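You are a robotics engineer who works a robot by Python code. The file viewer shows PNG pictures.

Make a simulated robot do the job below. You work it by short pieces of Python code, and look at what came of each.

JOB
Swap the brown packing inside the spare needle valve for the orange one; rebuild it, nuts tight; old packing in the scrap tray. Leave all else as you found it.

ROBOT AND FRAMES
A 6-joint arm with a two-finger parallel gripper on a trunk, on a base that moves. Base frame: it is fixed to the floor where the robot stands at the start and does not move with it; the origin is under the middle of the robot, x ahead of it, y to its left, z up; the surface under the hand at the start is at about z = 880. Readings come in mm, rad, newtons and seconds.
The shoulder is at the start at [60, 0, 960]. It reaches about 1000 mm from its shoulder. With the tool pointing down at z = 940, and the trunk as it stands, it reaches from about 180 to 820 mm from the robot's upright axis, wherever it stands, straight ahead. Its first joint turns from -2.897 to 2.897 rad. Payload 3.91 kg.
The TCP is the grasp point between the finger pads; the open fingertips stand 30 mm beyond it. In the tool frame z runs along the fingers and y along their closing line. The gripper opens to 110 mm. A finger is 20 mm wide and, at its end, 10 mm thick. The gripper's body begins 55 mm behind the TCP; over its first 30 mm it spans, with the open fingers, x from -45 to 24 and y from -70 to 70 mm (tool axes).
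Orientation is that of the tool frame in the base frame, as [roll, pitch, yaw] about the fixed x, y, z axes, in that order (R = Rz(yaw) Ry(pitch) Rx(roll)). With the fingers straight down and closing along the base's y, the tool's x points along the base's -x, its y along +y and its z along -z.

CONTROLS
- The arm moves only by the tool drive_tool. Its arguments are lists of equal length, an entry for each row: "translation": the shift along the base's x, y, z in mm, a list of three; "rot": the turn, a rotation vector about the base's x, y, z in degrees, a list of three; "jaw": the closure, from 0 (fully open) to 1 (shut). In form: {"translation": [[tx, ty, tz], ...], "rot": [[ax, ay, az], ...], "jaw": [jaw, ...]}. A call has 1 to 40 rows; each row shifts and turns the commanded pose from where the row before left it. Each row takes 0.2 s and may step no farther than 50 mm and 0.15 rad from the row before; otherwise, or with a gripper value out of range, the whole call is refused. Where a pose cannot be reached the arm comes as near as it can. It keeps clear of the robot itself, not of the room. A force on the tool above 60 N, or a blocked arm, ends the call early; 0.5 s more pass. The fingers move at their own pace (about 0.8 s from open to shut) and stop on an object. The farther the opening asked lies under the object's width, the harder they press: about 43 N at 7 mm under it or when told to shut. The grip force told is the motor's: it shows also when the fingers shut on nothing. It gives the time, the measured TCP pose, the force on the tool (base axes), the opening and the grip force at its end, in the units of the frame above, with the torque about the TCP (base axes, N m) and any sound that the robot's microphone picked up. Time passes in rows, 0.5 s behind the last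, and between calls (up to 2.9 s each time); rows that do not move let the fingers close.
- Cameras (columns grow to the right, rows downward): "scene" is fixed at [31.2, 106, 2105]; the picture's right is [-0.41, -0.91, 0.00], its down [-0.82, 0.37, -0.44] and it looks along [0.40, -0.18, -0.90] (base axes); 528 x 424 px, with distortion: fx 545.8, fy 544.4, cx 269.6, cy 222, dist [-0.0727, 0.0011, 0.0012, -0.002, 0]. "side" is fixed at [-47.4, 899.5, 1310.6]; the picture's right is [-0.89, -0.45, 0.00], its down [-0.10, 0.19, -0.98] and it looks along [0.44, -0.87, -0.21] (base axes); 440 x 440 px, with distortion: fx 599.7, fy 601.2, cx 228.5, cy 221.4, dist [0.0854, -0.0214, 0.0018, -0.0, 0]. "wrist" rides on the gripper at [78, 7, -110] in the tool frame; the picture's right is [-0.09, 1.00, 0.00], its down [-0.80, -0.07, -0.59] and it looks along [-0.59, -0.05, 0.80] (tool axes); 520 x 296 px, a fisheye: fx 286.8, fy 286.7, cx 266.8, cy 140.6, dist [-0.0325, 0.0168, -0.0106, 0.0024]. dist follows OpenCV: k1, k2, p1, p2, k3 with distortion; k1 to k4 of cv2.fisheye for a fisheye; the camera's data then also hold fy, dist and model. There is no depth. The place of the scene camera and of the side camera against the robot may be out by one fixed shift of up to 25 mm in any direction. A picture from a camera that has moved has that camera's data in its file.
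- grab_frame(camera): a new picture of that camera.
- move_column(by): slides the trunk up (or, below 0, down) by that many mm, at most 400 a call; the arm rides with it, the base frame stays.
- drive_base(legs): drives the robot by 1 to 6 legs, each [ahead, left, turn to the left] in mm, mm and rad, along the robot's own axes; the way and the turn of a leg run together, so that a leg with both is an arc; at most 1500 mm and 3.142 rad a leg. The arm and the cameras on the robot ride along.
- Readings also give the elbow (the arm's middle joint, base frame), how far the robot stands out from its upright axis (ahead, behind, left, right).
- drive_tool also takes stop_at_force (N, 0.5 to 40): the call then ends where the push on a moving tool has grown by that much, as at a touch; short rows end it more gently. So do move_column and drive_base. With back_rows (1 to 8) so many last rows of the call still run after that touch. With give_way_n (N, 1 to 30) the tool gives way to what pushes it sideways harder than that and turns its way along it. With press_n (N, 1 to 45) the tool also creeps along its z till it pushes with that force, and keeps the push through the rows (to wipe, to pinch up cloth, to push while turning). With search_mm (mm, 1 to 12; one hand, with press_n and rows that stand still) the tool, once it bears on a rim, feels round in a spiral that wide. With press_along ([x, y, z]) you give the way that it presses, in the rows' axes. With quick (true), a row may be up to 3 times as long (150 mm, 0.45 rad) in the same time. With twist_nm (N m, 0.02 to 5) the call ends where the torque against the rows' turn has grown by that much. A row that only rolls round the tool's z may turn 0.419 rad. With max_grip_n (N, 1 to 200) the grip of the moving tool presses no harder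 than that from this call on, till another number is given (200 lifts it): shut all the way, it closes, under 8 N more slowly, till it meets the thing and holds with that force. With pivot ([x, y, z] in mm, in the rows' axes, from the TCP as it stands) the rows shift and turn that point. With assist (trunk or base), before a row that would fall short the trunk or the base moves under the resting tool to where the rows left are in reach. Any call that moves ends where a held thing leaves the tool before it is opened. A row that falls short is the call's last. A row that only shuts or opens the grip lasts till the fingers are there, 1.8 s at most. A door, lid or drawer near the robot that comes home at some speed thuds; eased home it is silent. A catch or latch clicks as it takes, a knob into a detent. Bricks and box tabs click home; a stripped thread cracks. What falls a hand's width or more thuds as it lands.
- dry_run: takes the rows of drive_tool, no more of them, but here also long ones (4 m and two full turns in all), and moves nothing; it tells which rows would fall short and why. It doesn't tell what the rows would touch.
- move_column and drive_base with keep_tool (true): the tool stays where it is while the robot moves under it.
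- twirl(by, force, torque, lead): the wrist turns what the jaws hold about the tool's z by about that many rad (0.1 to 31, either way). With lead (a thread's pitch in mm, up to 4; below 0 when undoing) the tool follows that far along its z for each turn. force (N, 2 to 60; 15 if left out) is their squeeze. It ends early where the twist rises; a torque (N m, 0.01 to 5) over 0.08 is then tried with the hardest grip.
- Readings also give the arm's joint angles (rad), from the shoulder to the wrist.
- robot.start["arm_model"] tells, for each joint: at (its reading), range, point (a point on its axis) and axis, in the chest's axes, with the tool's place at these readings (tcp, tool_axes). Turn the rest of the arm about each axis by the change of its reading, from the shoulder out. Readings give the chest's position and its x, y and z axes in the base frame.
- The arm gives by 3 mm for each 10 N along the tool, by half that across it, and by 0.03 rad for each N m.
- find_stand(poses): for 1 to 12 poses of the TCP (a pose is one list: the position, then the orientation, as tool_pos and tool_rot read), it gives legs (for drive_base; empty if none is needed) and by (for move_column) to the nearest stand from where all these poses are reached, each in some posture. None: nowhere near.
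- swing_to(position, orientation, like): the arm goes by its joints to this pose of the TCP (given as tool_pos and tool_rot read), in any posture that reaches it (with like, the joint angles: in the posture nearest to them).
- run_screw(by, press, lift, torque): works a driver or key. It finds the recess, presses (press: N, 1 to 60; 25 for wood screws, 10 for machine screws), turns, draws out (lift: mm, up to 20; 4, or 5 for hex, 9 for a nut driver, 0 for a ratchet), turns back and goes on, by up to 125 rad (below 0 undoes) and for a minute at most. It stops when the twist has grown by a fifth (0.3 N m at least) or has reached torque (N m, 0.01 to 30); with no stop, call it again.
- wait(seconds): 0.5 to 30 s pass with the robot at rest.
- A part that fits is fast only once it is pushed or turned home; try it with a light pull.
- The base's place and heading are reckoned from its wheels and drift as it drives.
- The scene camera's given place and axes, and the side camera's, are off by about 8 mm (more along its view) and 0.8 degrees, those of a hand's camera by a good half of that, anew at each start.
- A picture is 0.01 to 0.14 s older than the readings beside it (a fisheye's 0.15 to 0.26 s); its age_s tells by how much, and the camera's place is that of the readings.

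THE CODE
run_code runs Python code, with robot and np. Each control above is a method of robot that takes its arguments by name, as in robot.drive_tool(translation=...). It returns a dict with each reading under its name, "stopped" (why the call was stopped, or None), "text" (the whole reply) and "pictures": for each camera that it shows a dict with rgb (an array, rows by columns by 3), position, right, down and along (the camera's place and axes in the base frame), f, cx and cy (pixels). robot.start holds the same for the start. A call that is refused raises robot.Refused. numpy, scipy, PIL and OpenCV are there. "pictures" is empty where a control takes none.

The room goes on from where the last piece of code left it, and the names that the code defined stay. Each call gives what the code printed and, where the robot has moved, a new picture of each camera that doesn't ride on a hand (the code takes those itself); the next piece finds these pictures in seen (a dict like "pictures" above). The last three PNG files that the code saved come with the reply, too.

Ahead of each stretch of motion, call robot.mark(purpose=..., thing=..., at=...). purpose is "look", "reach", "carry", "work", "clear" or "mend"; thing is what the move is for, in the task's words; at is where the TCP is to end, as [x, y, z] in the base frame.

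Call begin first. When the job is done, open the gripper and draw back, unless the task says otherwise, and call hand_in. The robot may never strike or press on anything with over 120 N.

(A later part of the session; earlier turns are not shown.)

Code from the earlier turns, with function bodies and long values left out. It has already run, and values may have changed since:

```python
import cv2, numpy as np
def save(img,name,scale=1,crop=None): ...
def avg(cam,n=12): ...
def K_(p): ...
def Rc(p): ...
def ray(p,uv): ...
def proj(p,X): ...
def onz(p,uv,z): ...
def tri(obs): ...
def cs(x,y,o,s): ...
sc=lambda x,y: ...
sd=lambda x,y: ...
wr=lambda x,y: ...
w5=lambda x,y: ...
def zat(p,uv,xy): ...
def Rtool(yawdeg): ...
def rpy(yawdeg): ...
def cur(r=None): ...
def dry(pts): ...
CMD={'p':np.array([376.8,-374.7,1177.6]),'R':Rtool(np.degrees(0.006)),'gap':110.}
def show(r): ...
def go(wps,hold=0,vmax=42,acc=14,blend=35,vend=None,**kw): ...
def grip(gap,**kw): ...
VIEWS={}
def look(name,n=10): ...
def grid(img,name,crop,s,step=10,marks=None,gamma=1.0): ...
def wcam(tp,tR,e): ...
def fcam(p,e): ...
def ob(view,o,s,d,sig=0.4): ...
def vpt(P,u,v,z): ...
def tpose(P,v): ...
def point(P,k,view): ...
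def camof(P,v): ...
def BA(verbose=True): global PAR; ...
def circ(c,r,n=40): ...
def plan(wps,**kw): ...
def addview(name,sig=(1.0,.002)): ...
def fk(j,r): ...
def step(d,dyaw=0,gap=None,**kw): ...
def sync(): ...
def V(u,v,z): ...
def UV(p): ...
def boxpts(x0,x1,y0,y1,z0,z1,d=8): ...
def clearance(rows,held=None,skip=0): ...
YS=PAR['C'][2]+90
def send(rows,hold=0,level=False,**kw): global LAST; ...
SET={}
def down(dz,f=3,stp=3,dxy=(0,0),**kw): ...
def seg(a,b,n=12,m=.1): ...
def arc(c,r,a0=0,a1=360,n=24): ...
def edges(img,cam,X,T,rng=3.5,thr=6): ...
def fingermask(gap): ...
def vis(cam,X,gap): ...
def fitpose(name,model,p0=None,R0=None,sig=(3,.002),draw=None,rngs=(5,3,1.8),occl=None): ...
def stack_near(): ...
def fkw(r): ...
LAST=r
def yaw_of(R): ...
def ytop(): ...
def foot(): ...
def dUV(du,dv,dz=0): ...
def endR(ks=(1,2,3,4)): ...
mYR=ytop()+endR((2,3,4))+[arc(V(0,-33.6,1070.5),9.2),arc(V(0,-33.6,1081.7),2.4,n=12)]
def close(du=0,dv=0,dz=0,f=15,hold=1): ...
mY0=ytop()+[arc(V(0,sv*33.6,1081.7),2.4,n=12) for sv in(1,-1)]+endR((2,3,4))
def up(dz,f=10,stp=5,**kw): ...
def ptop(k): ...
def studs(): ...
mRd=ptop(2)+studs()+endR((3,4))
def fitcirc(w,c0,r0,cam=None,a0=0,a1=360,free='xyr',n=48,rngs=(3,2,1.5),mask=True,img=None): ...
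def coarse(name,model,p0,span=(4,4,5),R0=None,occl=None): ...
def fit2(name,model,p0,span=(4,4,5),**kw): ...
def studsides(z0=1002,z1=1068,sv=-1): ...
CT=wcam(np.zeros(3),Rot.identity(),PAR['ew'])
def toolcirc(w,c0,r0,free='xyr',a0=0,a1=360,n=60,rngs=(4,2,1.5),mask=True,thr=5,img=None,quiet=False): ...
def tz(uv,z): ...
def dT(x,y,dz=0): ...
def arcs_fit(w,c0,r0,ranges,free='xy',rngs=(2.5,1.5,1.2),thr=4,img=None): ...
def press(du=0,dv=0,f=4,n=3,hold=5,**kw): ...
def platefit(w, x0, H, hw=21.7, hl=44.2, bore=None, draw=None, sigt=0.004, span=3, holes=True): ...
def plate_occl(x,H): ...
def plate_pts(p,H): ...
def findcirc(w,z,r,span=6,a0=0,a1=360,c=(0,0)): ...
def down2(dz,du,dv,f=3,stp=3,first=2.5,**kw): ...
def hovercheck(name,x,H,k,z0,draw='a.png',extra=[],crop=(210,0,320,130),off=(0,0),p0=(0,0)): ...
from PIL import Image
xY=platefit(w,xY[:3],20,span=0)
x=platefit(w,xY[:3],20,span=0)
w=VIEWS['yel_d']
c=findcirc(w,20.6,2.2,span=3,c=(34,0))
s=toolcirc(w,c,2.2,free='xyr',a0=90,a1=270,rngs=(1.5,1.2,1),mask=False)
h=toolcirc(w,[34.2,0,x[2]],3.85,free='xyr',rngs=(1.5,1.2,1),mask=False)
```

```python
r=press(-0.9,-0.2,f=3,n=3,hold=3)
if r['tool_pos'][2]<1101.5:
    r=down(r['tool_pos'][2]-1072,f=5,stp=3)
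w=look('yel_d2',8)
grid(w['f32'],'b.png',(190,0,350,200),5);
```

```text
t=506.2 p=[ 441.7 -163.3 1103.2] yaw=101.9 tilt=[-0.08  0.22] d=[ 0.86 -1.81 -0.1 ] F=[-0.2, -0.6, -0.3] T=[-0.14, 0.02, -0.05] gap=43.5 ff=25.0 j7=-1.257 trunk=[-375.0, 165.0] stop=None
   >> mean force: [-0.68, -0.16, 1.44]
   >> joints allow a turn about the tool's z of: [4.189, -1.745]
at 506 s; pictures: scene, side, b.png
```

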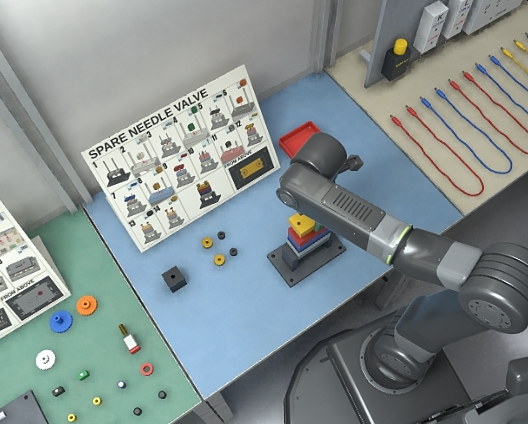

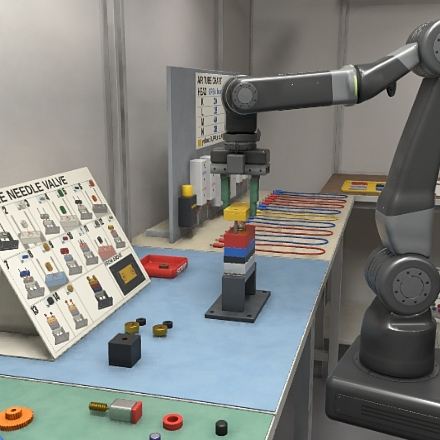

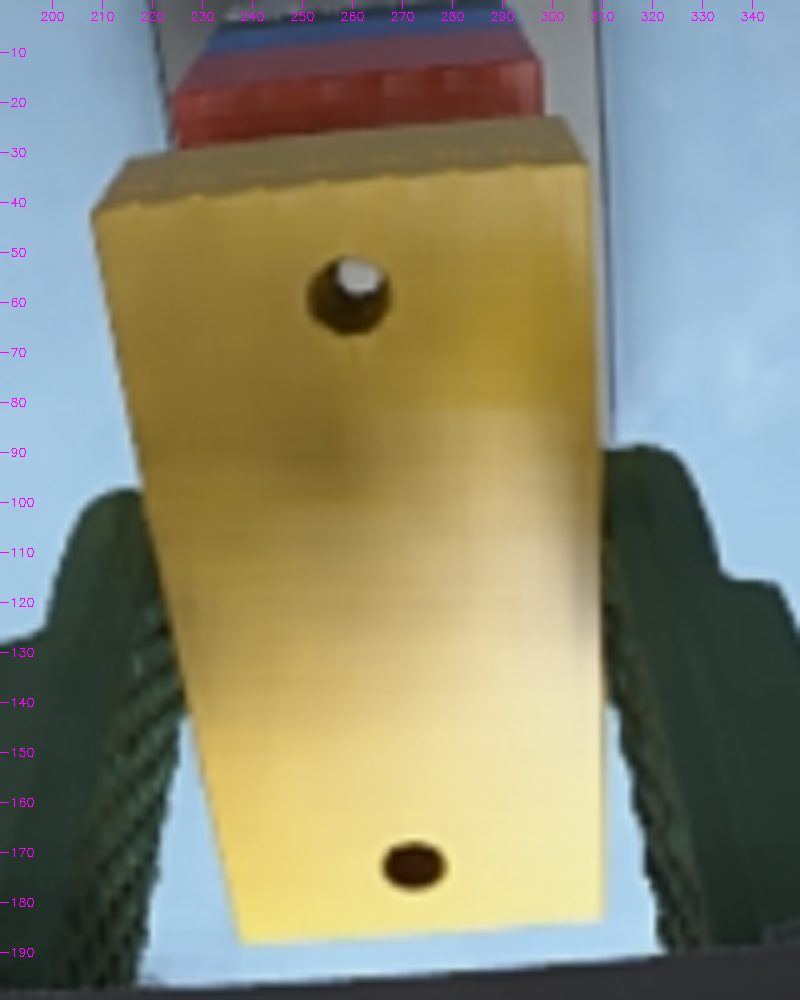

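```python
r=press(-1.0,-0.1,f=2,n=3,hold=3)
if r['tool_pos'][2]<1101.5:
    r=down(r['tool_pos'][2]-1072,f=5,stp=3)
w=look('yel_d3',8)
grid(w['f32'],'b.png',(190,0,350,200),5);
```

```text
t=507.8 p=[ 440.7 -162.1 1100.2] yaw=101.8 tilt=[0.06 0.42] d=[ 0.81 -0.31 -3.  ] F=[-0.4, 0.4, -1.6] T=[-0.01, 0.02, -0.02] gap=43.5 ff=25.2 j7=-1.258 trunk=[-375.0, 165.0] stop=None
   >> mean force: [0.28, -0.17, -1.92]
   >> joints allow a turn about the tool's z of: [4.189, -1.745]
t=509.6 p=[ 440.8 -162.6 1086.9] yaw=101.8 tilt=[0.06 0.42] d=[ 0.91 -0.81 14.9 ] F=[2.4, -0.1, -1.8] T=[0.03, -0.09, -0.04] gap=43.5 ff=26.0 j7=-1.258 trunk=[-375.0, 165.0] stop=stopped in row 7: the force on the tool changed by as much as was asked; the commanded pose now lies on the row's line, as far along as the tool got
   >> joints allow a turn about the tool's z of: [4.189, -1.745]
   >> stopped in row 7: the force on the tool changed by as much as was asked; the commanded pose now lies on the row's line, as far along as the tool got
at 510 s; pictures: scene, side, b.png
```

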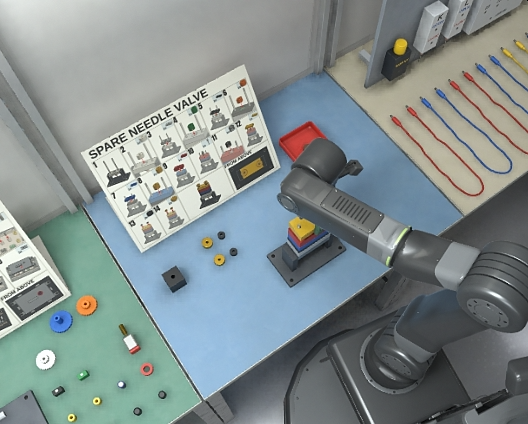

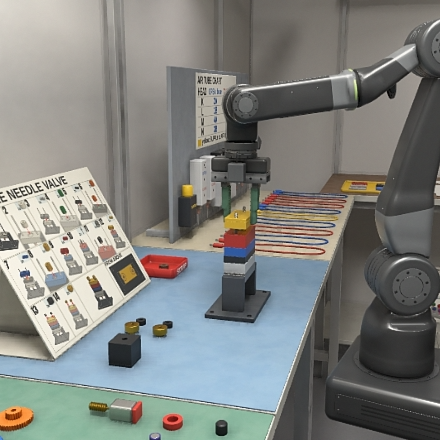

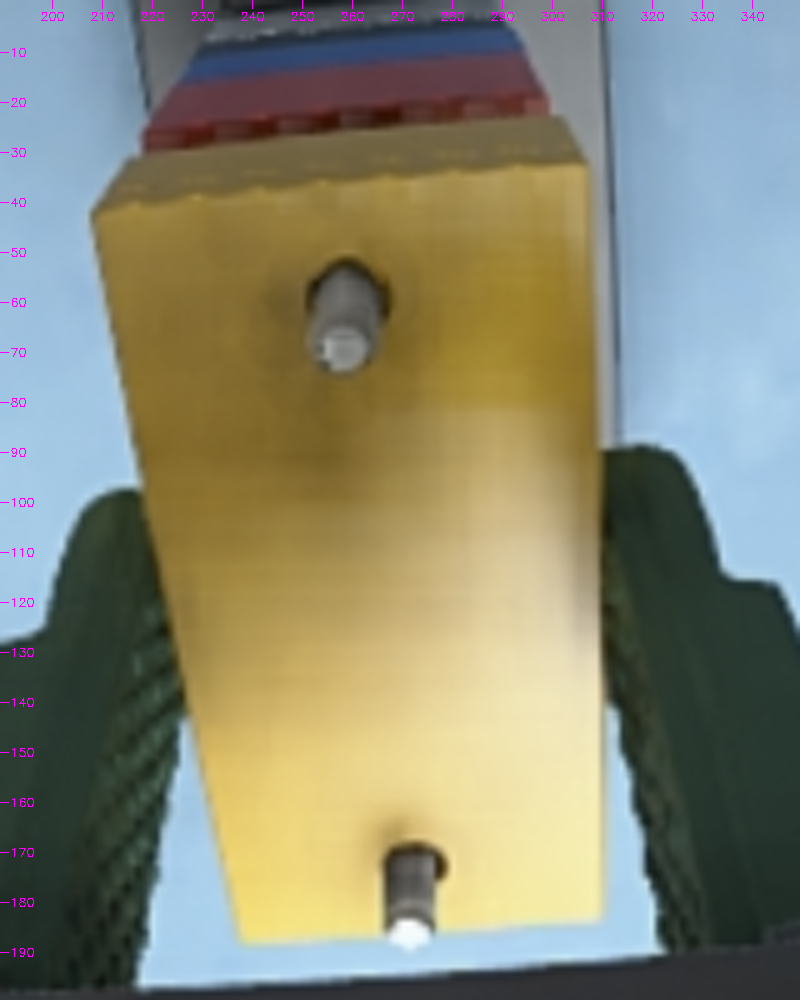

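```python
r=press(1.2,0.0,f=2,n=3,hold=4)
if r['tool_pos'][2]<1085.2:
    r=down(r['tool_pos'][2]-1072,f=5,stp=3)
w=look('yel_d4',8)
grid(w['f32'],'b.png',(190,0,350,200),5);
```

```text
t=511.2 p=[ 441.9 -162.2 1085.6] yaw=102.0 tilt=[-0.15  0.26] d=[ 0.84 -0.66 -1.3 ] F=[-0.5, -0.1, 0.4] T=[-0.03, -0.01, 0.0] gap=43.5 ff=25.9 j7=-1.258 trunk=[-375.0, 165.0] stop=None
   >> mean force: [-0.2, -0.68, 0.93]
   >> joints allow a turn about the tool's z of: [4.189, -1.745]
at 511 s; pictures: scene, side, b.png
```

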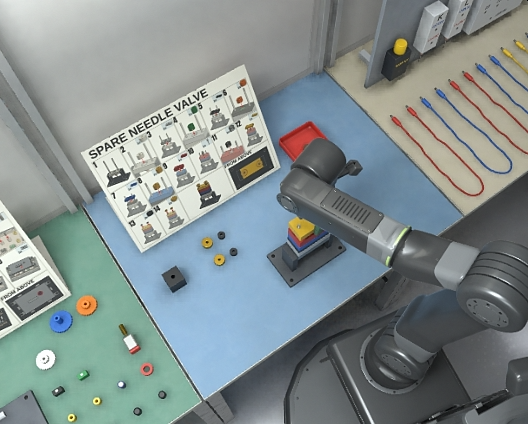

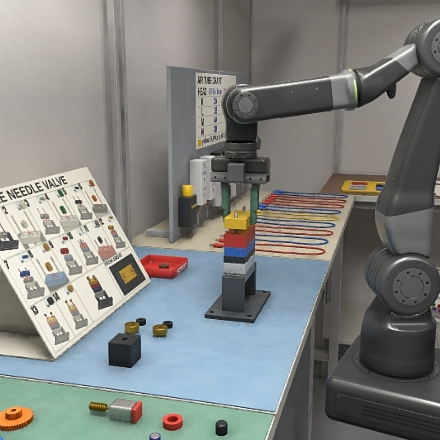

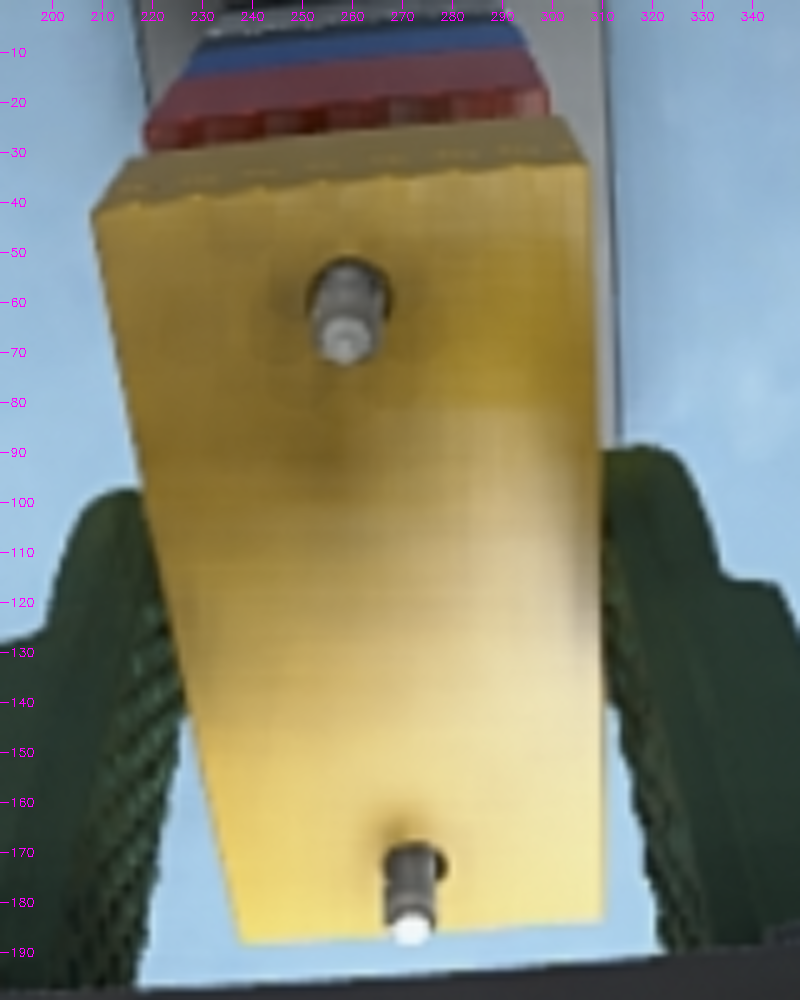

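```python
def tocirc(nm,c,r,**kw): return toolcirc(VIEWS[nm],c,r,**kw)
e=fit2('spr_rel',mRd,V(1,-0.4,1075))
w=VIEWS['spr_rel']; zt=e[0][2]
sp=toolcirc(w,[-0.8,0.3,zt-1051],11,free='xyr',rngs=(1.5,1.2,1),mask=False)
hd=toolcirc(w,[0,0.8,zt-1051],5.2,free='xyr',rngs=(1.5,1.2,1),mask=False)
bo=toolcirc(w,[0,1,zt-1040.5],12.5,free='xy',a0=30,a1=130,rngs=(1.5,1.2,1),mask=False)
st=toolcirc(w,[33,1,zt-1082],2.2,free='xyr',rngs=(2,1.5,1),mask=False)
for n,c in(('spring',sp),('head',hd),('bore',bo),('studR',st)): print(n,UV(e[0]+e[1].apply(c[:3])))
grid(w['f32'],'a.png',(235,60,305,140),12,marks=[(proj(CT,arc(c[:3],c[3],0,360,40)[0]),(255,0,255)) for c in(sp,hd,bo,st)])
for nm in('yel_d3','yel_d4','yel_g','yel'):
    w=VIEWS[nm]; print(nm,w['meas'][0],np.degrees(w['meas'][1].as_matrix()[:2,2]))
    x=platefit(w,[.5,0,14.7],20,span=2 if nm=='yel' else 0)
    zs={'yel_d3':4.3,'yel_d4':4.2,'yel_g':-7.2,'yel':-7.4}[nm]
    for s in(1,-1):
        if s==-1 and zs<0: continue
        c=findcirc(w,zs,2.0,span=2.5,c=(x[0]+s*33.6,x[1])); c=toolcirc(w,c,2.0,free='xyr',rngs=(1.5,1.2,1),mask=False)
```

```text
spr_rel est [ 442.9  -163.12 1074.99] uv [   1.28   -0.02 1074.99] +- [0.07 0.08 0.15] est-cmd [ 0.38 -0.96 -0.91] yaw 101.82 tilt [0.18 0.14] n 116 mad 0.16
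  tool circ [-1.08  0.28 23.99] dia 21.05 n 35 mad 0.11
  tool circ [-0.2   1.04 23.99] dia 9.58 n 60 mad 0.08
  tool circ [-0.52  1.75 34.49] dia 25.00 n 44 mad 0.17
  tool circ [33.56  1.27 -7.01] dia 4.30 n 50 mad 0.12
spring [   1.08    1.1  1051.  ]
head [   0.32    0.23 1051.  ]
bore [  -0.35    0.56 1040.49]
studR [  -0.01  -33.59 1081.94]
yel_d3 [ 440.8 -162.6 1086.9] [0.06 0.42]
  plate in tool [ 0.55 -0.06 14.76] rot [-0.12 -0.5  -0.17] n 111 mad 0.22
  tool circ [33.48 -0.39  4.3 ] dia 3.60 n 60 mad 0.17
  tool circ [-33.42  -0.56   4.3 ] dia 4.09 n 60 mad 0.09
yel_d4 [ 441.9 -162.2 1085.6] [-0.15  0.26]
  plate in tool [ 0.56 -0.04 14.76] rot [-0.07 -0.53 -0.16] n 112 mad 0.22
  tool circ [34.26 -0.19  4.2 ] dia 3.81 n 60 mad 0.08
  tool circ [-32.76  -0.31   4.2 ] dia 3.98 n 60 mad 0.22
yel_g [ 442.1 -162.2 1074. ] [-0.08 -0.07]
  plate in tool [ 0.54  0.02 13.87] rot [-0.02 -0.12  0.26] n 115 mad 0.22
  tool circ [33.31 -0.43 -7.2 ] dia 3.41 n 47 mad 0.09
yel [ 443.4 -159.6 1074.2] [-0.3  -0.12]
  plate in tool [ 1.55  1.33 13.91] rot [-0.05 -0.1   0.1 ] n 113 mad 0.20
  tool circ [34.78  1.42 -7.4 ] dia 4.07 n 50 mad 0.15
at 511 s; pictures: a.png
```

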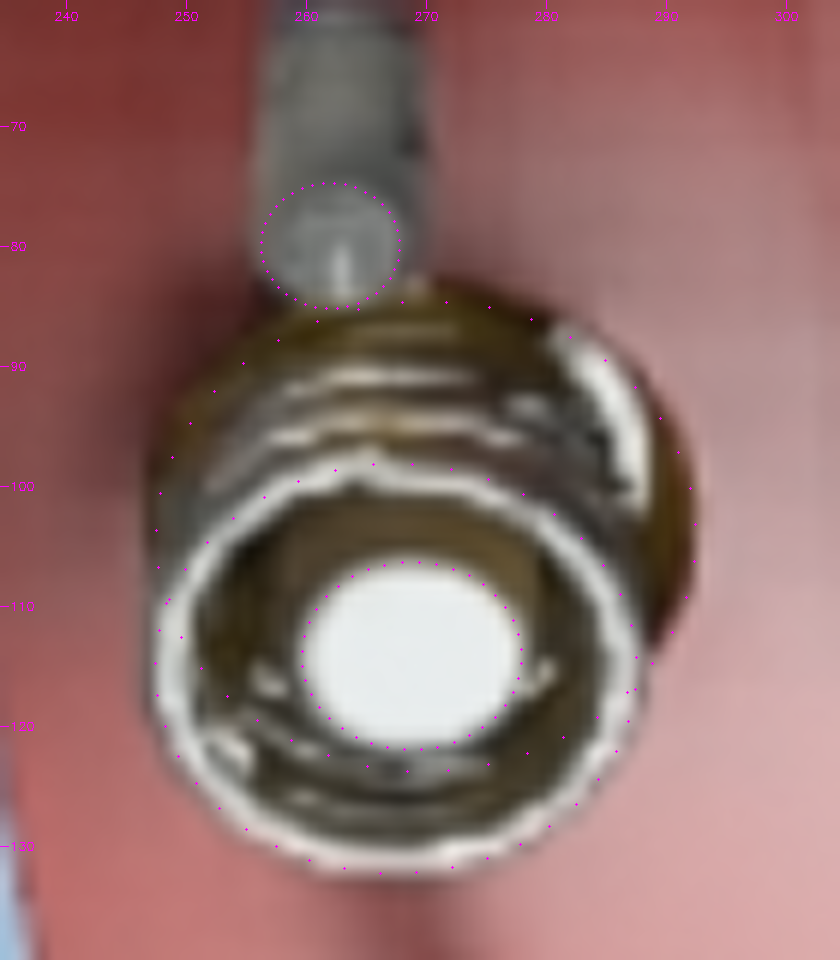

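```python
r=press(0.9,0.4,f=2,n=3,hold=4)
if r['tool_pos'][2]<1084.3:
    r=down(r['tool_pos'][2]-1072,f=5,stp=3)
w=look('yel_d5',8)
grid(w['f32'],'b.png',(190,0,350,200),5);
```

```text
t=513.1 p=[ 442.3 -159.8 1081.7] yaw=102.0 tilt=[-0.26  0.24] d=[ 0.44  1.17 -3.9 ] F=[-1.2, -0.4, -2.1] T=[0.01, 0.0, 0.02] gap=43.5 ff=25.7 j7=-1.258 trunk=[-375.0, 165.0] stop=None
   >> mean force: [-1.47, -0.35, -1.87]
   >> joints allow a turn about the tool's z of: [4.189, -1.745]
t=514.8 p=[ 442.8 -161.8 1075.8] yaw=101.8 tilt=[0.12 0.14] d=[ 0.94 -0.83  3.8 ] F=[-1.0, -0.5, -1.8] T=[-0.01, -0.01, -0.04] gap=43.5 ff=25.8 j7=-1.251 trunk=[-375.0, 165.0] stop=stopped in row 4: the force on the tool changed by as much as was asked; the commanded pose now lies on the row's line, as far along as the tool got
   >> joints allow a turn about the tool's z of: [4.189, -1.745]
   >> stopped in row 4: the force on the tool changed by as much as was asked; the commanded pose now lies on the row's line, as far along as the tool got
at 515 s; pictures: scene, side, b.png
```

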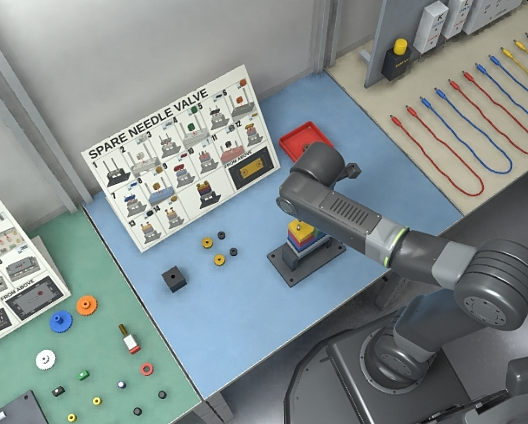

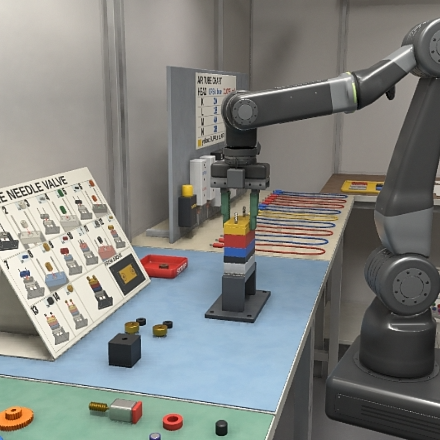

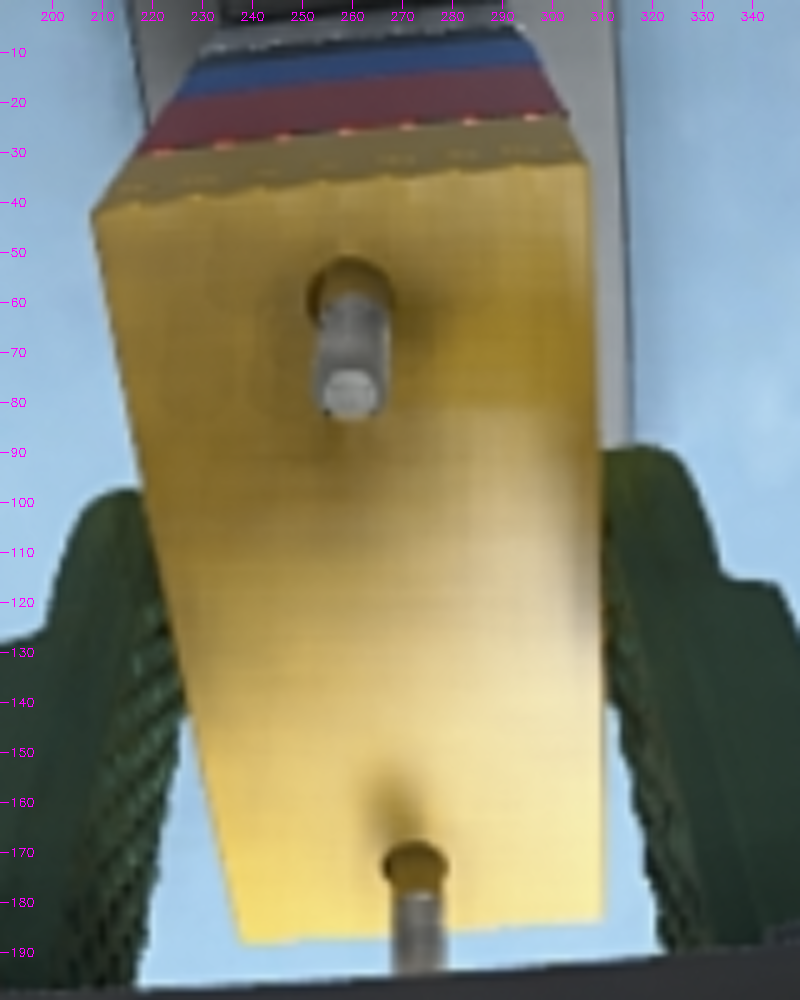

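```python
robot.mark(purpose='work',thing='yellow cover',at=[float(a) for a in CMD['p']])
r=press(-0.9,-0.3,f=6,n=2,hold=4)
w=look('yel_s',8)
x=platefit(w,[.5,0,14.7],20,span=0)
e=fit2('yel_s',mY0,V(0,0.5,1075),draw=('a.png',(190,0,350,200),5))
```

```text
t=516.1 p=[ 442.8 -161.8 1075.4] yaw=101.7 tilt=[ 0.17 -0.08] d=[ 1.76 -0.35 -0.4 ] F=[0.2, 0.2, 3.3] T=[-0.14, 0.0, -0.02] gap=43.5 ff=26.1 j7=-1.25 trunk=[-375.0, 165.0] stop=None
   >> mean force: [-0.04, 0.9, 4.5]
   >> joints allow a turn about the tool's z of: [4.189, -1.745]
  plate in tool [ 0.49 -0.02 14.76] rot [-0.06 -0.53 -0.21] n 116 mad 0.24
yel_s est [ 441.23 -162.61 1074.78] uv [  -0.25    0.82 1074.78] +- [0.07 0.1  0.27] est-cmd [ 0.19 -1.16 -0.62] yaw 101.76 tilt [ 0.63 -0.03] n 97 mad 0.15
at 516 s; pictures: scene, side, a.png
```

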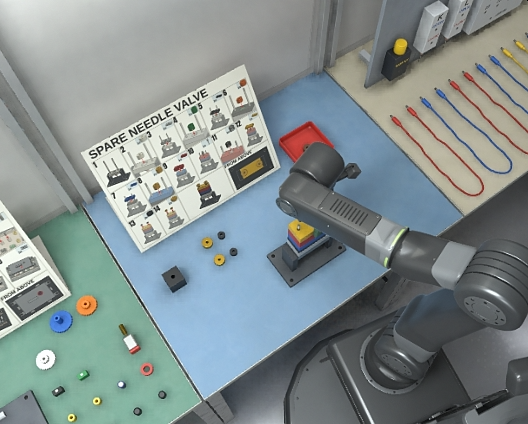

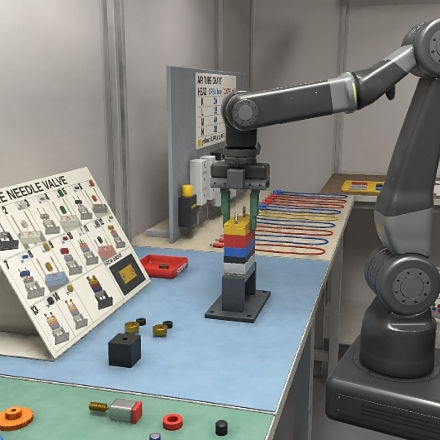

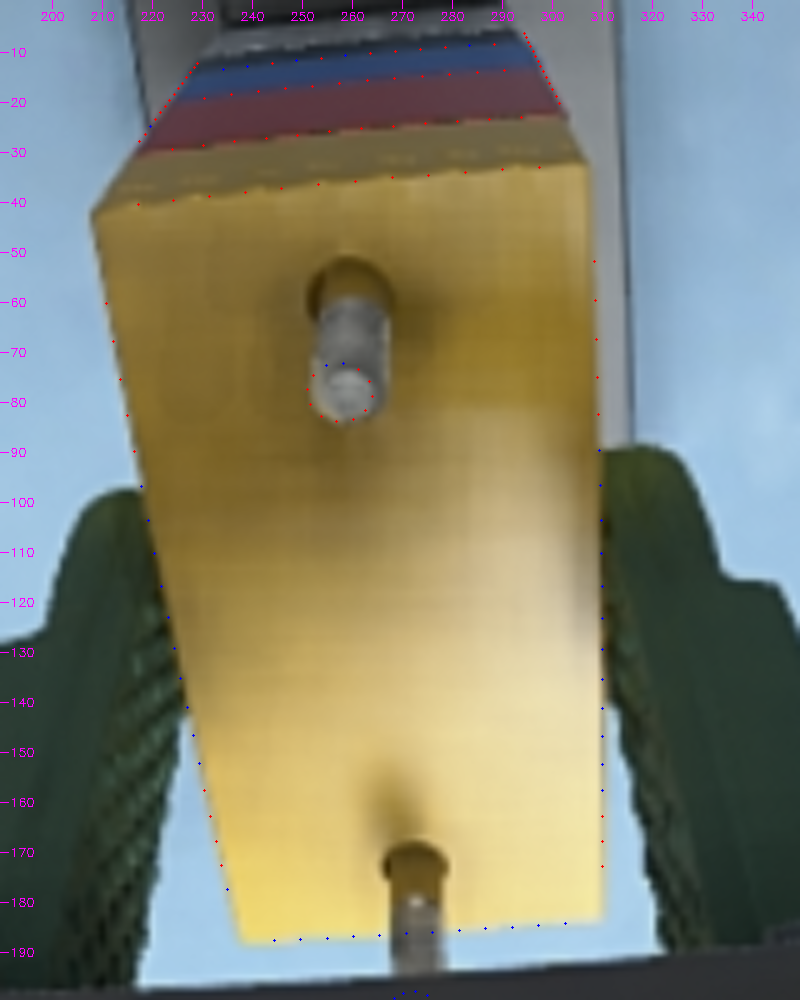

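```python
robot.mark(purpose='clear',thing='yellow cover',at=[float(a) for a in np.r_[CMD['p'][:2],1135]])
grip(57)
w=look('yel_rel',6)
P=SET['spR'][0]+dUV(-1,0,4.5)
robot.mark(purpose='reach',thing='spacer',at=[float(a) for a in P])
wps=[(np.r_[CMD['p'][:2],1138],None,None),(V(75,85,1138),None,None),(np.r_[P[:2],1000],None,32),(P,None,None)]
rows=plan(wps,blend=[18,60,40]); clearance(rows)
print(np.round(np.c_[UV(rows[:,:3]),rows[:,3:]],0))
r=go(wps,blend=[18,60,40],hold=2)
w=look('spR_p',6)
a=grid(w['f32'],None,(210,60,330,190),6); b=grid(VIEWS['spR_set']['f32'],None,(210,60,330,190),6); print(VIEWS['spR_set']['cmd'],VIEWS['spR_set']['gap'],VIEWS['spR_set']['meas'][0])
Image.fromarray(np.hstack([a,b])).save('a.png')
```

```text
t=517.3 p=[ 442.9 -161.3 1075.6] yaw=101.7 tilt=[ 0.17 -0.08] d=[1.86 0.15 0.2 ] F=[0.7, 0.0, 0.3] T=[0.0, 0.0, 0.01] gap=56.9 ff=0.2 j7=-1.246 trunk=[-375.0, 165.0] stop=None
   >> mean force: [-0.4, -0.48, -0.83]
   >> joints allow a turn about the tool's z of: [4.189, -1.745]
  clr ('fing', 'valve') [5, 5, 20, 22, 19, 36, 52, 68, 83, 90, 90, 90, 90]
  clr ('fing', 'smalls') [208, 225, 245, 231, 216, 190, 156, 121, 85, 48, 16, 0, 0]
[[  -0.    2. 1084.  102.   57.]
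 [  -0.    2. 1106.  102.   57.]
 [   6.    9. 1137.  102.   57.]
 [  32.   38. 1138.  102.   57.]
 [  57.   66. 1133.  102.   32.]
 [  76.   92. 1113.  102.   32.]
 [  87.  110. 1081.  102.   32.]
 [  94.  125. 1046.  102.   32.]
 [ 101.  138. 1011.  102.   32.]
 [ 104.  145.  973.  102.   32.]
 [ 104.  145.  941.  102.   32.]
 [ 104.  145.  922.  102.   32.]
 [ 104.  145.  916.  102.   32.]]
rows 13
t=521.2 p=[514.3  -0.9 913.1] yaw=101.7 tilt=[-0.3   0.17] d=[ 0.51 -0.74 -2.4 ] F=[0.2, -0.1, -0.5] T=[0.02, 0.02, 0.0] gap=31.4 ff=0.0 j7=-1.033 trunk=[-375.0, 165.0] stop=None
   >> mean force: [-0.09, -0.05, -0.1]
   >> joints allow a turn about the tool's z of: [4.014, -1.92]
(array([514.77,   0.05, 911.  ]), np.float64(101.82428979881746)) 18.2 [514.6   0.8 911. ]
at 521 s; pictures: scene, side, a.png
```

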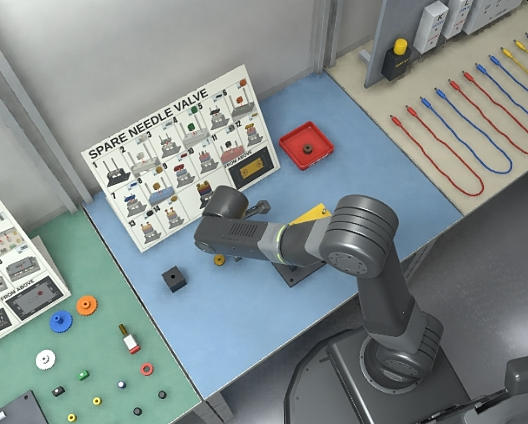

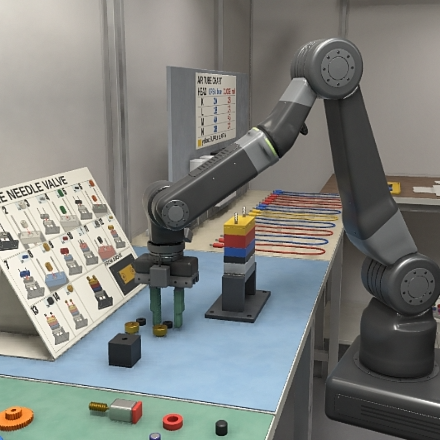

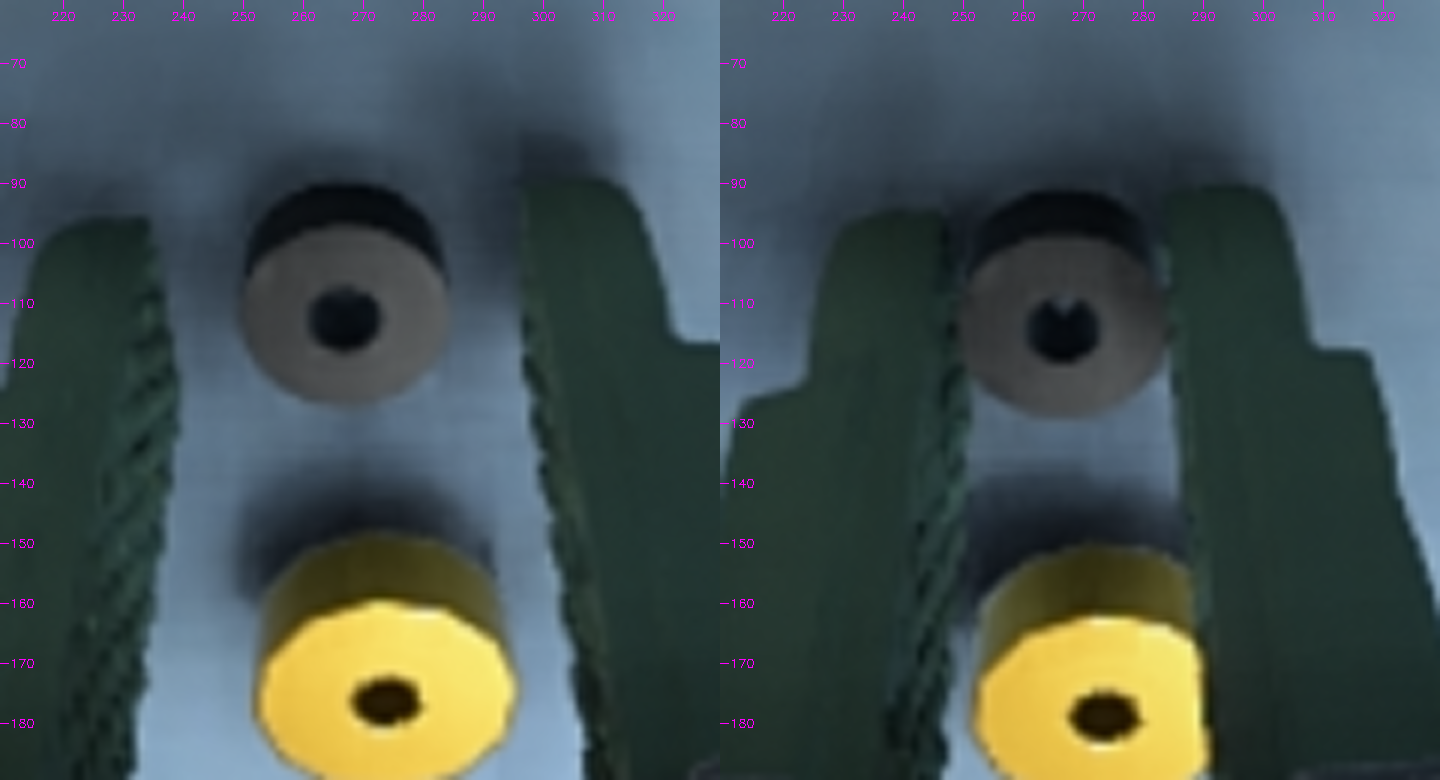

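```python
r=close(0,0,0,f=15,hold=2)
w=look('spR_p2',8)
for nm,z in(('spR_set',22),('spR_p',24.1),('spR_p2',24.1)):
    c=toolcirc(VIEWS[nm],[0,0,z],9.15,free='xyr',rngs=(2.5,1.5,1.2)); h=toolcirc(VIEWS[nm],c[:3],3.3,free='xyr',rngs=(2,1.5,1.2),a0=60,a1=300)
grid(w['f32'],'a.png',(230,75,305,140),10,marks=[(proj(CT,arc(q[:3],q[3],0,360,40)[0]),(255,0,255)) for q in(c,h)]);
for nm in('spR','spR_g','spL','spL_g'):
    if 'est' in VIEWS[nm]: print(nm,UV(VIEWS[nm]['est'][0]),UV(VIEWS[nm]['cmd'][0]))
```

```text
t=523.3 p=[515.1  -1.4 914.5] yaw=101.7 tilt=[-0.42  0.15] d=[ 1.31 -1.24 -1.  ] F=[0.4, 0.2, 0.2] T=[-0.02, 0.0, 0.02] gap=18.3 ff=12.4 j7=-1.035 trunk=[-375.0, 165.0] stop=None
   >> mean force: [0.17, -0.03, -0.42]
   >> joints allow a turn about the tool's z of: [4.014, -1.92]
  tool circ [ 0.93  0.02 22.  ] dia 18.50 n 26 mad 0.16
  tool circ [ 0.74  0.03 22.  ] dia 6.17 n 60 mad 0.07
  tool circ [ 0.78  0.16 24.1 ] dia 18.32 n 59 mad 0.08
  tool circ [ 0.66  0.14 24.1 ] dia 6.22 n 60 mad 0.05
  tool circ [-0.1   0.11 24.1 ] dia 18.31 n 26 mad 0.10
  tool circ [-0.12  0.07 24.1 ] dia 6.22 n 60 mad 0.04
spR [   0.89  -33.15 1094.03] [   3.22  -32.84 1094.3 ]
spL [  -3.34   32.65 1094.97] [  -0.    33.6 1095. ]
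spL_g [   0.53   35.23 1091.96] [   2.8   34.2 1094. ]
at 523 s; pictures: scene, side, a.png
```

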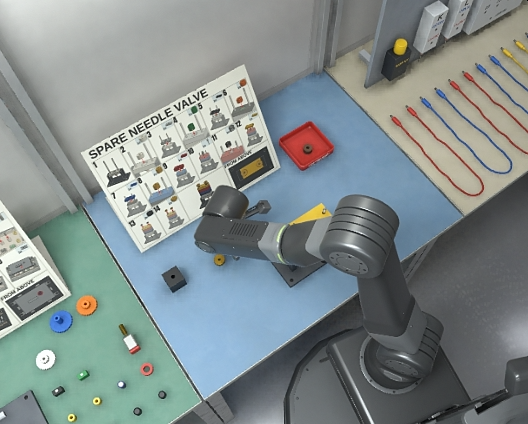

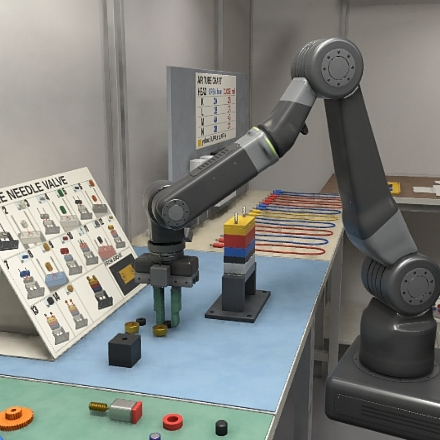

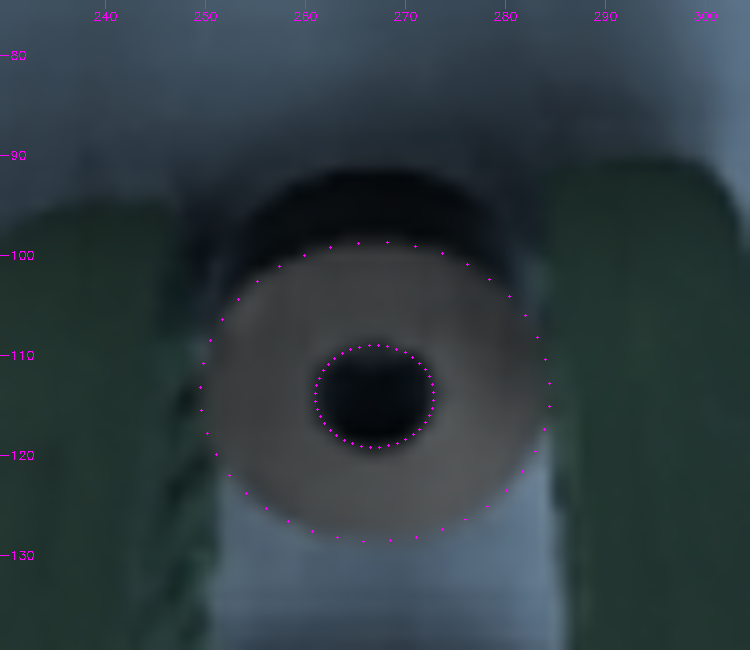

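```python
tgt=V(0.5,-32.6,1123)
robot.mark(purpose='carry',thing='spacer',at=[float(a) for a in V(0,-33.6,1094.5)])
wps=[(np.r_[CMD['p'][:2],1020],None,None),(V(72,50,1142),None,None),(np.r_[tgt[:2],1142],YS,None),(tgt,None,None)]
rows=plan(wps,blend=[45,50,10]); clearance(rows,held=boxpts(-9,9,-9,9,23,35))
print(np.round(np.c_[UV(rows[:,:3]),rows[:,3:]],0))
r=go(wps,blend=[45,50,10],hold=2,level=(-0.3,0.1))
w=look('spR_h',8)
grid(w['f32'],'b.png',(200,30,340,200),6);
```

```text
clr ('fing', 'valve') [94, 94, 93, 84, 64, 42, 32, 26, 21, 21, 8, 2]
  clr ('fing', 'smalls') [0, 18, 54, 94, 129, 164, 200, 229, 250, 269, 268, 262]
[[ 104.  145.  925.  102.    0.]
 [ 104.  145.  948.  102.    0.]
 [ 104.  145.  985.  102.    0.]
 [ 101.  136. 1025.  102.    0.]
 [  94.  115. 1059.  102.    0.]
 [  86.   90. 1090.  102.    0.]
 [  76.   64. 1120.  102.    0.]
 [  56.   34. 1139.  102.    0.]
 [  31.    2. 1142.  102.    0.]
 [   8.  -23. 1142.  102.    0.]
 [   0.  -33. 1130.  102.    0.]
 [   0.  -33. 1123.  102.    0.]]
rows 12
t=526.8 p=[ 450.9 -196.1 1121. ] yaw=101.8 tilt=[ 0.12 -0.15] d=[ 2.1  -0.93 -2.  ] F=[-0.2, 0.6, 0.0] T=[0.0, 0.0, 0.0] gap=18.3 ff=12.1 j7=-1.365 trunk=[-375.0, 165.0] stop=None
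   >> mean force: [-0.29, 0.08, 0.28]
   >> joints allow a turn about the tool's z of: [4.363, -1.571]
at 527 s; pictures: scene, side, b.png
```

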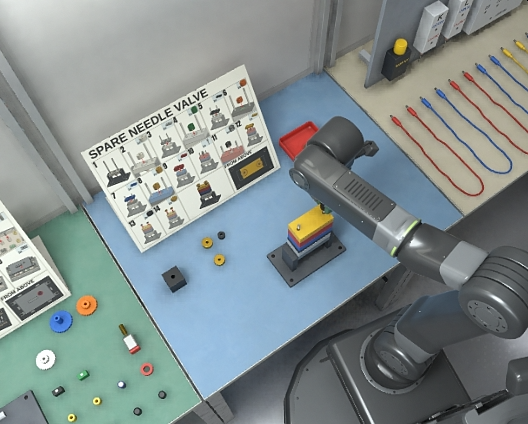

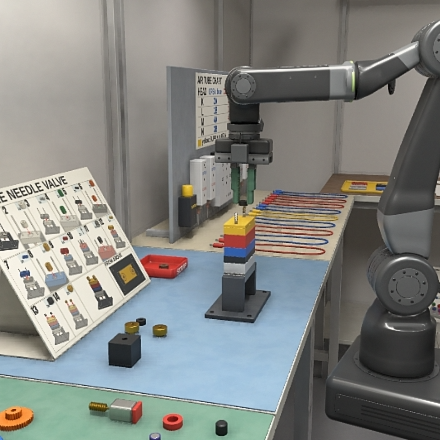

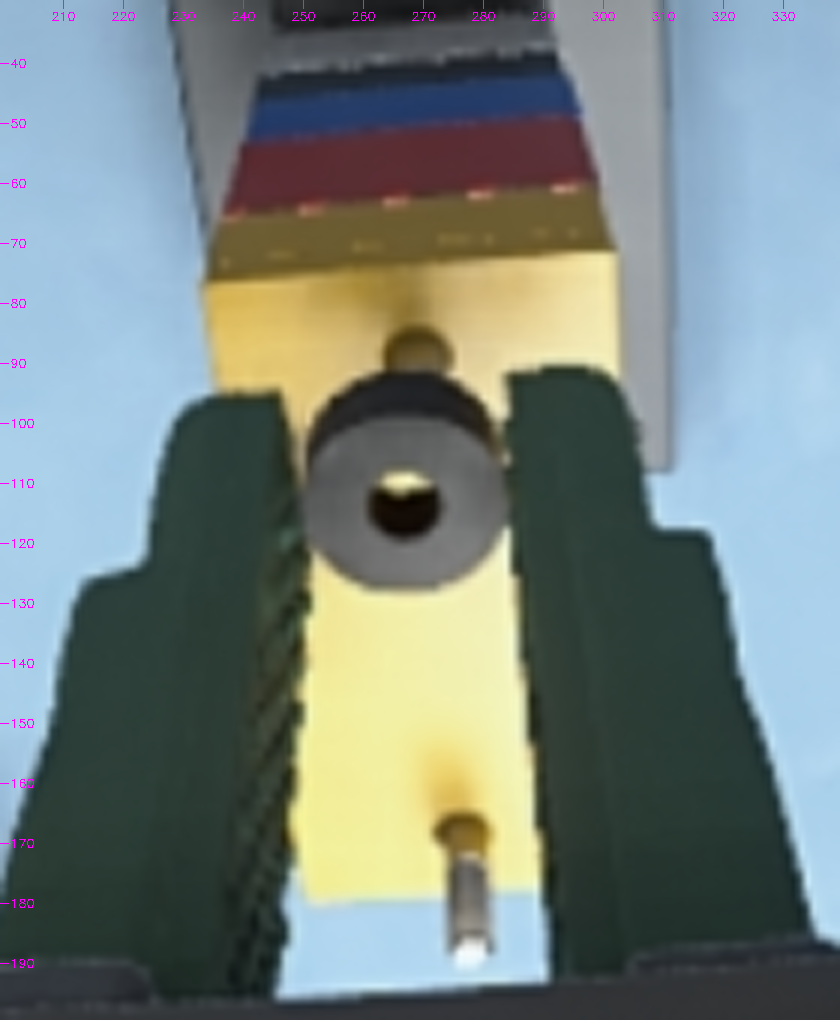

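```python
w=VIEWS['spR_h']
e=fit2('spR_h',mYR,V(1,-34,1121),draw=('a.png',(200,30,340,200),6))
c=toolcirc(w,[0,0,24.1],9.15,free='xyr',rngs=(2.5,1.5,1.2)); h=toolcirc(w,c[:3],3.3,free='xyr',rngs=(2,1.5,1.2),a0=90,a1=270)
bt=toolcirc(w,[0,0,34.1],9.15,free='xy',rngs=(2.5,1.5,1.2),a0=-60,a1=60,mask=False)
bt0=toolcirc(VIEWS['spR_p2'],[0,0,34.1],9.15,free='xy',rngs=(2.5,1.5,1.2),a0=-60,a1=60,mask=False,thr=2)
print('spacer bottom uv',UV(e[0]+e[1].apply([c[0],c[1],34.1])))
z=e[0][2]
yh=toolcirc(w,[0,1.5,z-1060.3],3.7,free='xy',rngs=(2.5,1.5,1.2),a0=-80,a1=80,mask=False); print('yellow hole',UV(e[0]+e[1].apply(yh[:3])))
sl=toolcirc(w,findcirc(w,z-1082,2.1,span=3,c=(-67,1.5)),2.1,free='xy',rngs=(1.5,1.2,1),mask=False); print('stud L',UV(e[0]+e[1].apply(sl[:3])))
grid(w['f32'],'b.png',(240,75,295,135),14,marks=[(proj(CT,arc(q[:3],q[3],0,360,40)[0]),(255,0,255)) for q in(c,h,bt,yh)]);
```

```text
spR_h est [ 450.39 -198.59 1119.45] uv [   1.36  -36.27 1119.45] +- [0.19 0.44 0.71] est-cmd [ 1.59 -3.41 -3.55] yaw 101.73 tilt [0.11 0.16] n 79 mad 0.16
  tool circ [-0.02  0.06 24.1 ] dia 18.14 n 26 mad 0.11
  tool circ [-0.14  0.05 24.1 ] dia 6.17 n 60 mad 0.04
  tool circ [-0.79 -0.   34.1 ] dia 18.30 n 60 mad 0.07
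  tool circ [-0.8 -0.  34.1] dia 18.30 n 55 mad 0.09
spacer bottom uv [   1.38  -36.16 1085.35]
  tool circ [-2.82  1.21 59.15] dia 7.40 n 60 mad 0.08
yellow hole [   0.29  -33.3  1060.3 ]
  tool circ [-69.8    1.27  37.45] dia 4.20 n 55 mad 0.16
stud L [   0.27   33.63 1082.16]
at 527 s; pictures: a.png, b.png
```

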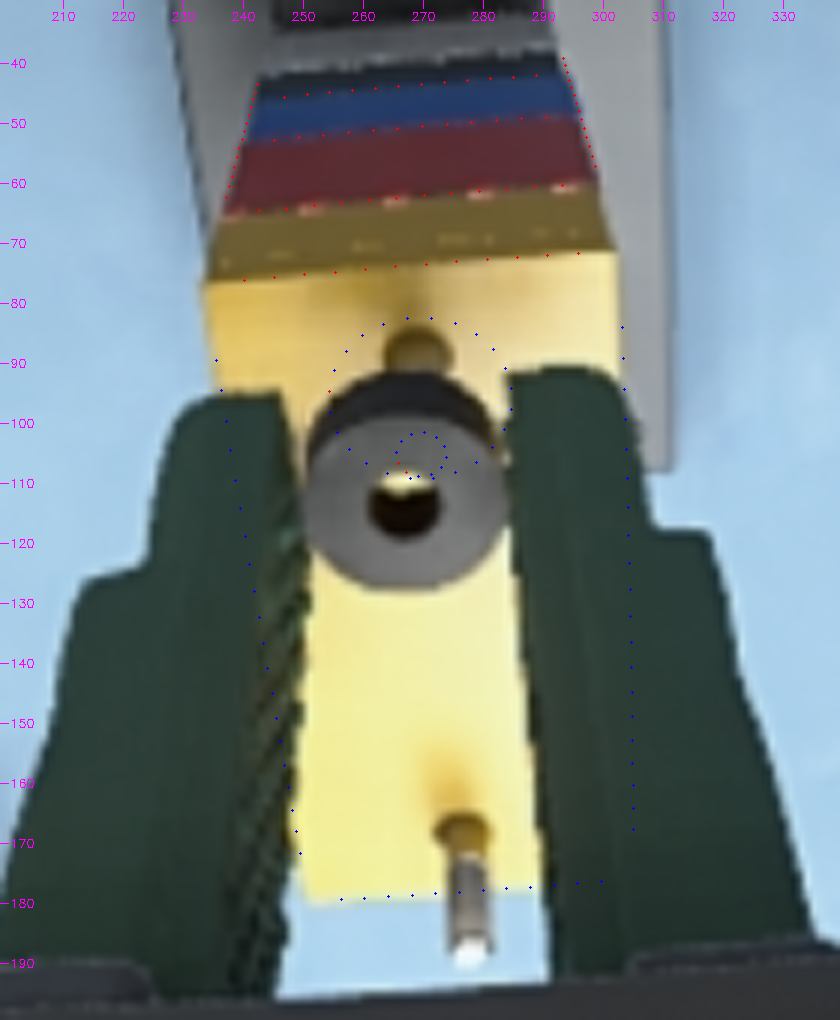

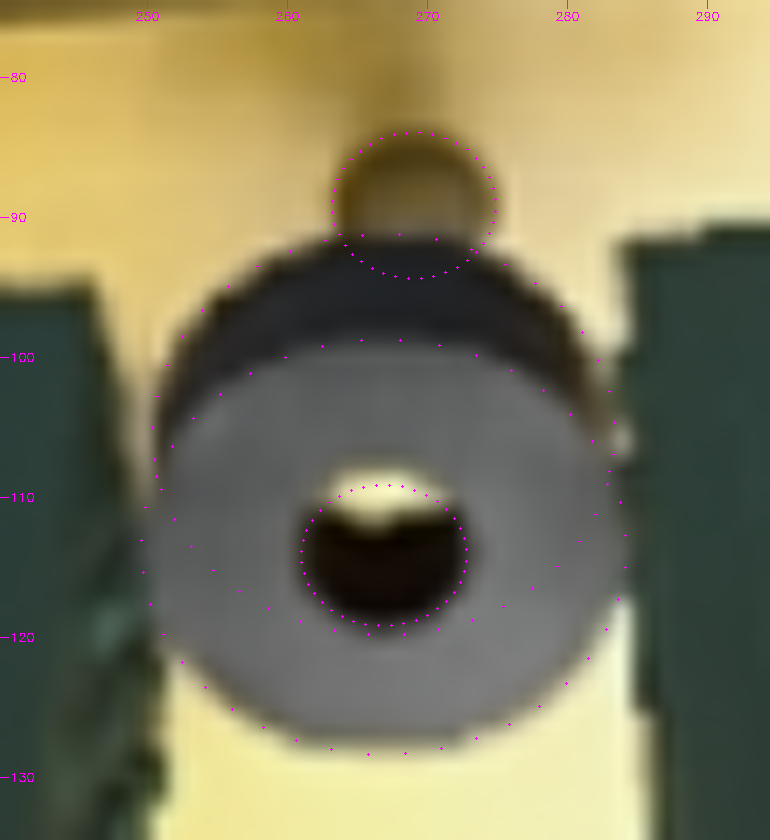

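```python
r=step(dUV(-0.7,1.0,-1.5),hold=2)
def spcheck(nm,model,p0,sv,zb=34.1):
    w=look(nm,8); e=fit2(nm,model,p0,span=(3,3,3))
    c=toolcirc(w,[0,0,24.1],9.15,free='xyr',rngs=(2.5,1.5,1.2)); h=toolcirc(w,c[:3],3.15,free='xyr',rngs=(1.5,1.2),a0=90,a1=270)
    print('bottom-stud',UV(e[0]+e[1].apply([h[0],h[1],zb]))-[0,sv*33.6,1082])
    grid(w['f32'],'b.png',(240,75,295,135),14); return w,e
w,e=spcheck('spR_h2',mYR,V(0.5,-34,1118.5),-1)
z=e[0][2]; yh=toolcirc(w,[0,0.5,z-1060.3],3.7,free='xy',rngs=(2.5,1.5,1.2),a0=-70,a1=70,mask=False); print('yellow hole',UV(e[0]+e[1].apply(yh[:3])))
sl=toolcirc(w,findcirc(w,z-1082,2.1,span=3,c=(-67,0.5)),2.1,free='xy',rngs=(1.5,1.2,1),mask=False); print('stud L',UV(e[0]+e[1].apply(sl[:3])))
```

```text
t=527.5 p=[ 450.  -195.7 1119.2] yaw=101.8 tilt=[ 0.12 -0.15] d=[ 2.09 -1.36 -2.3 ] F=[0.0, -0.5, -0.1] T=[-0.05, 0.0, -0.01] gap=18.3 ff=12.2 j7=-1.36 trunk=[-375.0, 165.0] stop=None
   >> mean force: [0.22, 0.07, 0.07]
   >> joints allow a turn about the tool's z of: [4.363, -1.571]
spR_h2 est [ 449.04 -196.67 1118.7 ] uv [   0.43  -34.11 1118.7 ] +- [0.2  0.42 0.71] est-cmd [ 1.13 -2.33 -2.8 ] yaw 101.78 tilt [0.11 0.18] n 83 mad 0.16
  tool circ [-0.02  0.05 24.1 ] dia 18.14 n 26 mad 0.11
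  tool circ [-0.15  0.05 24.1 ] dia 6.18 n 60 mad 0.05
bottom-stud [ 0.47 -0.27  2.6 ]
  tool circ [-0.87  0.17 58.4 ] dia 7.40 n 60 mad 0.11
yellow hole [   0.4   -33.09 1060.3 ]
  tool circ [-67.98   0.59  36.7 ] dia 4.20 n 59 mad 0.22
stud L [  -0.04   33.97 1082.18]
at 528 s; pictures: scene, side, b.png
```

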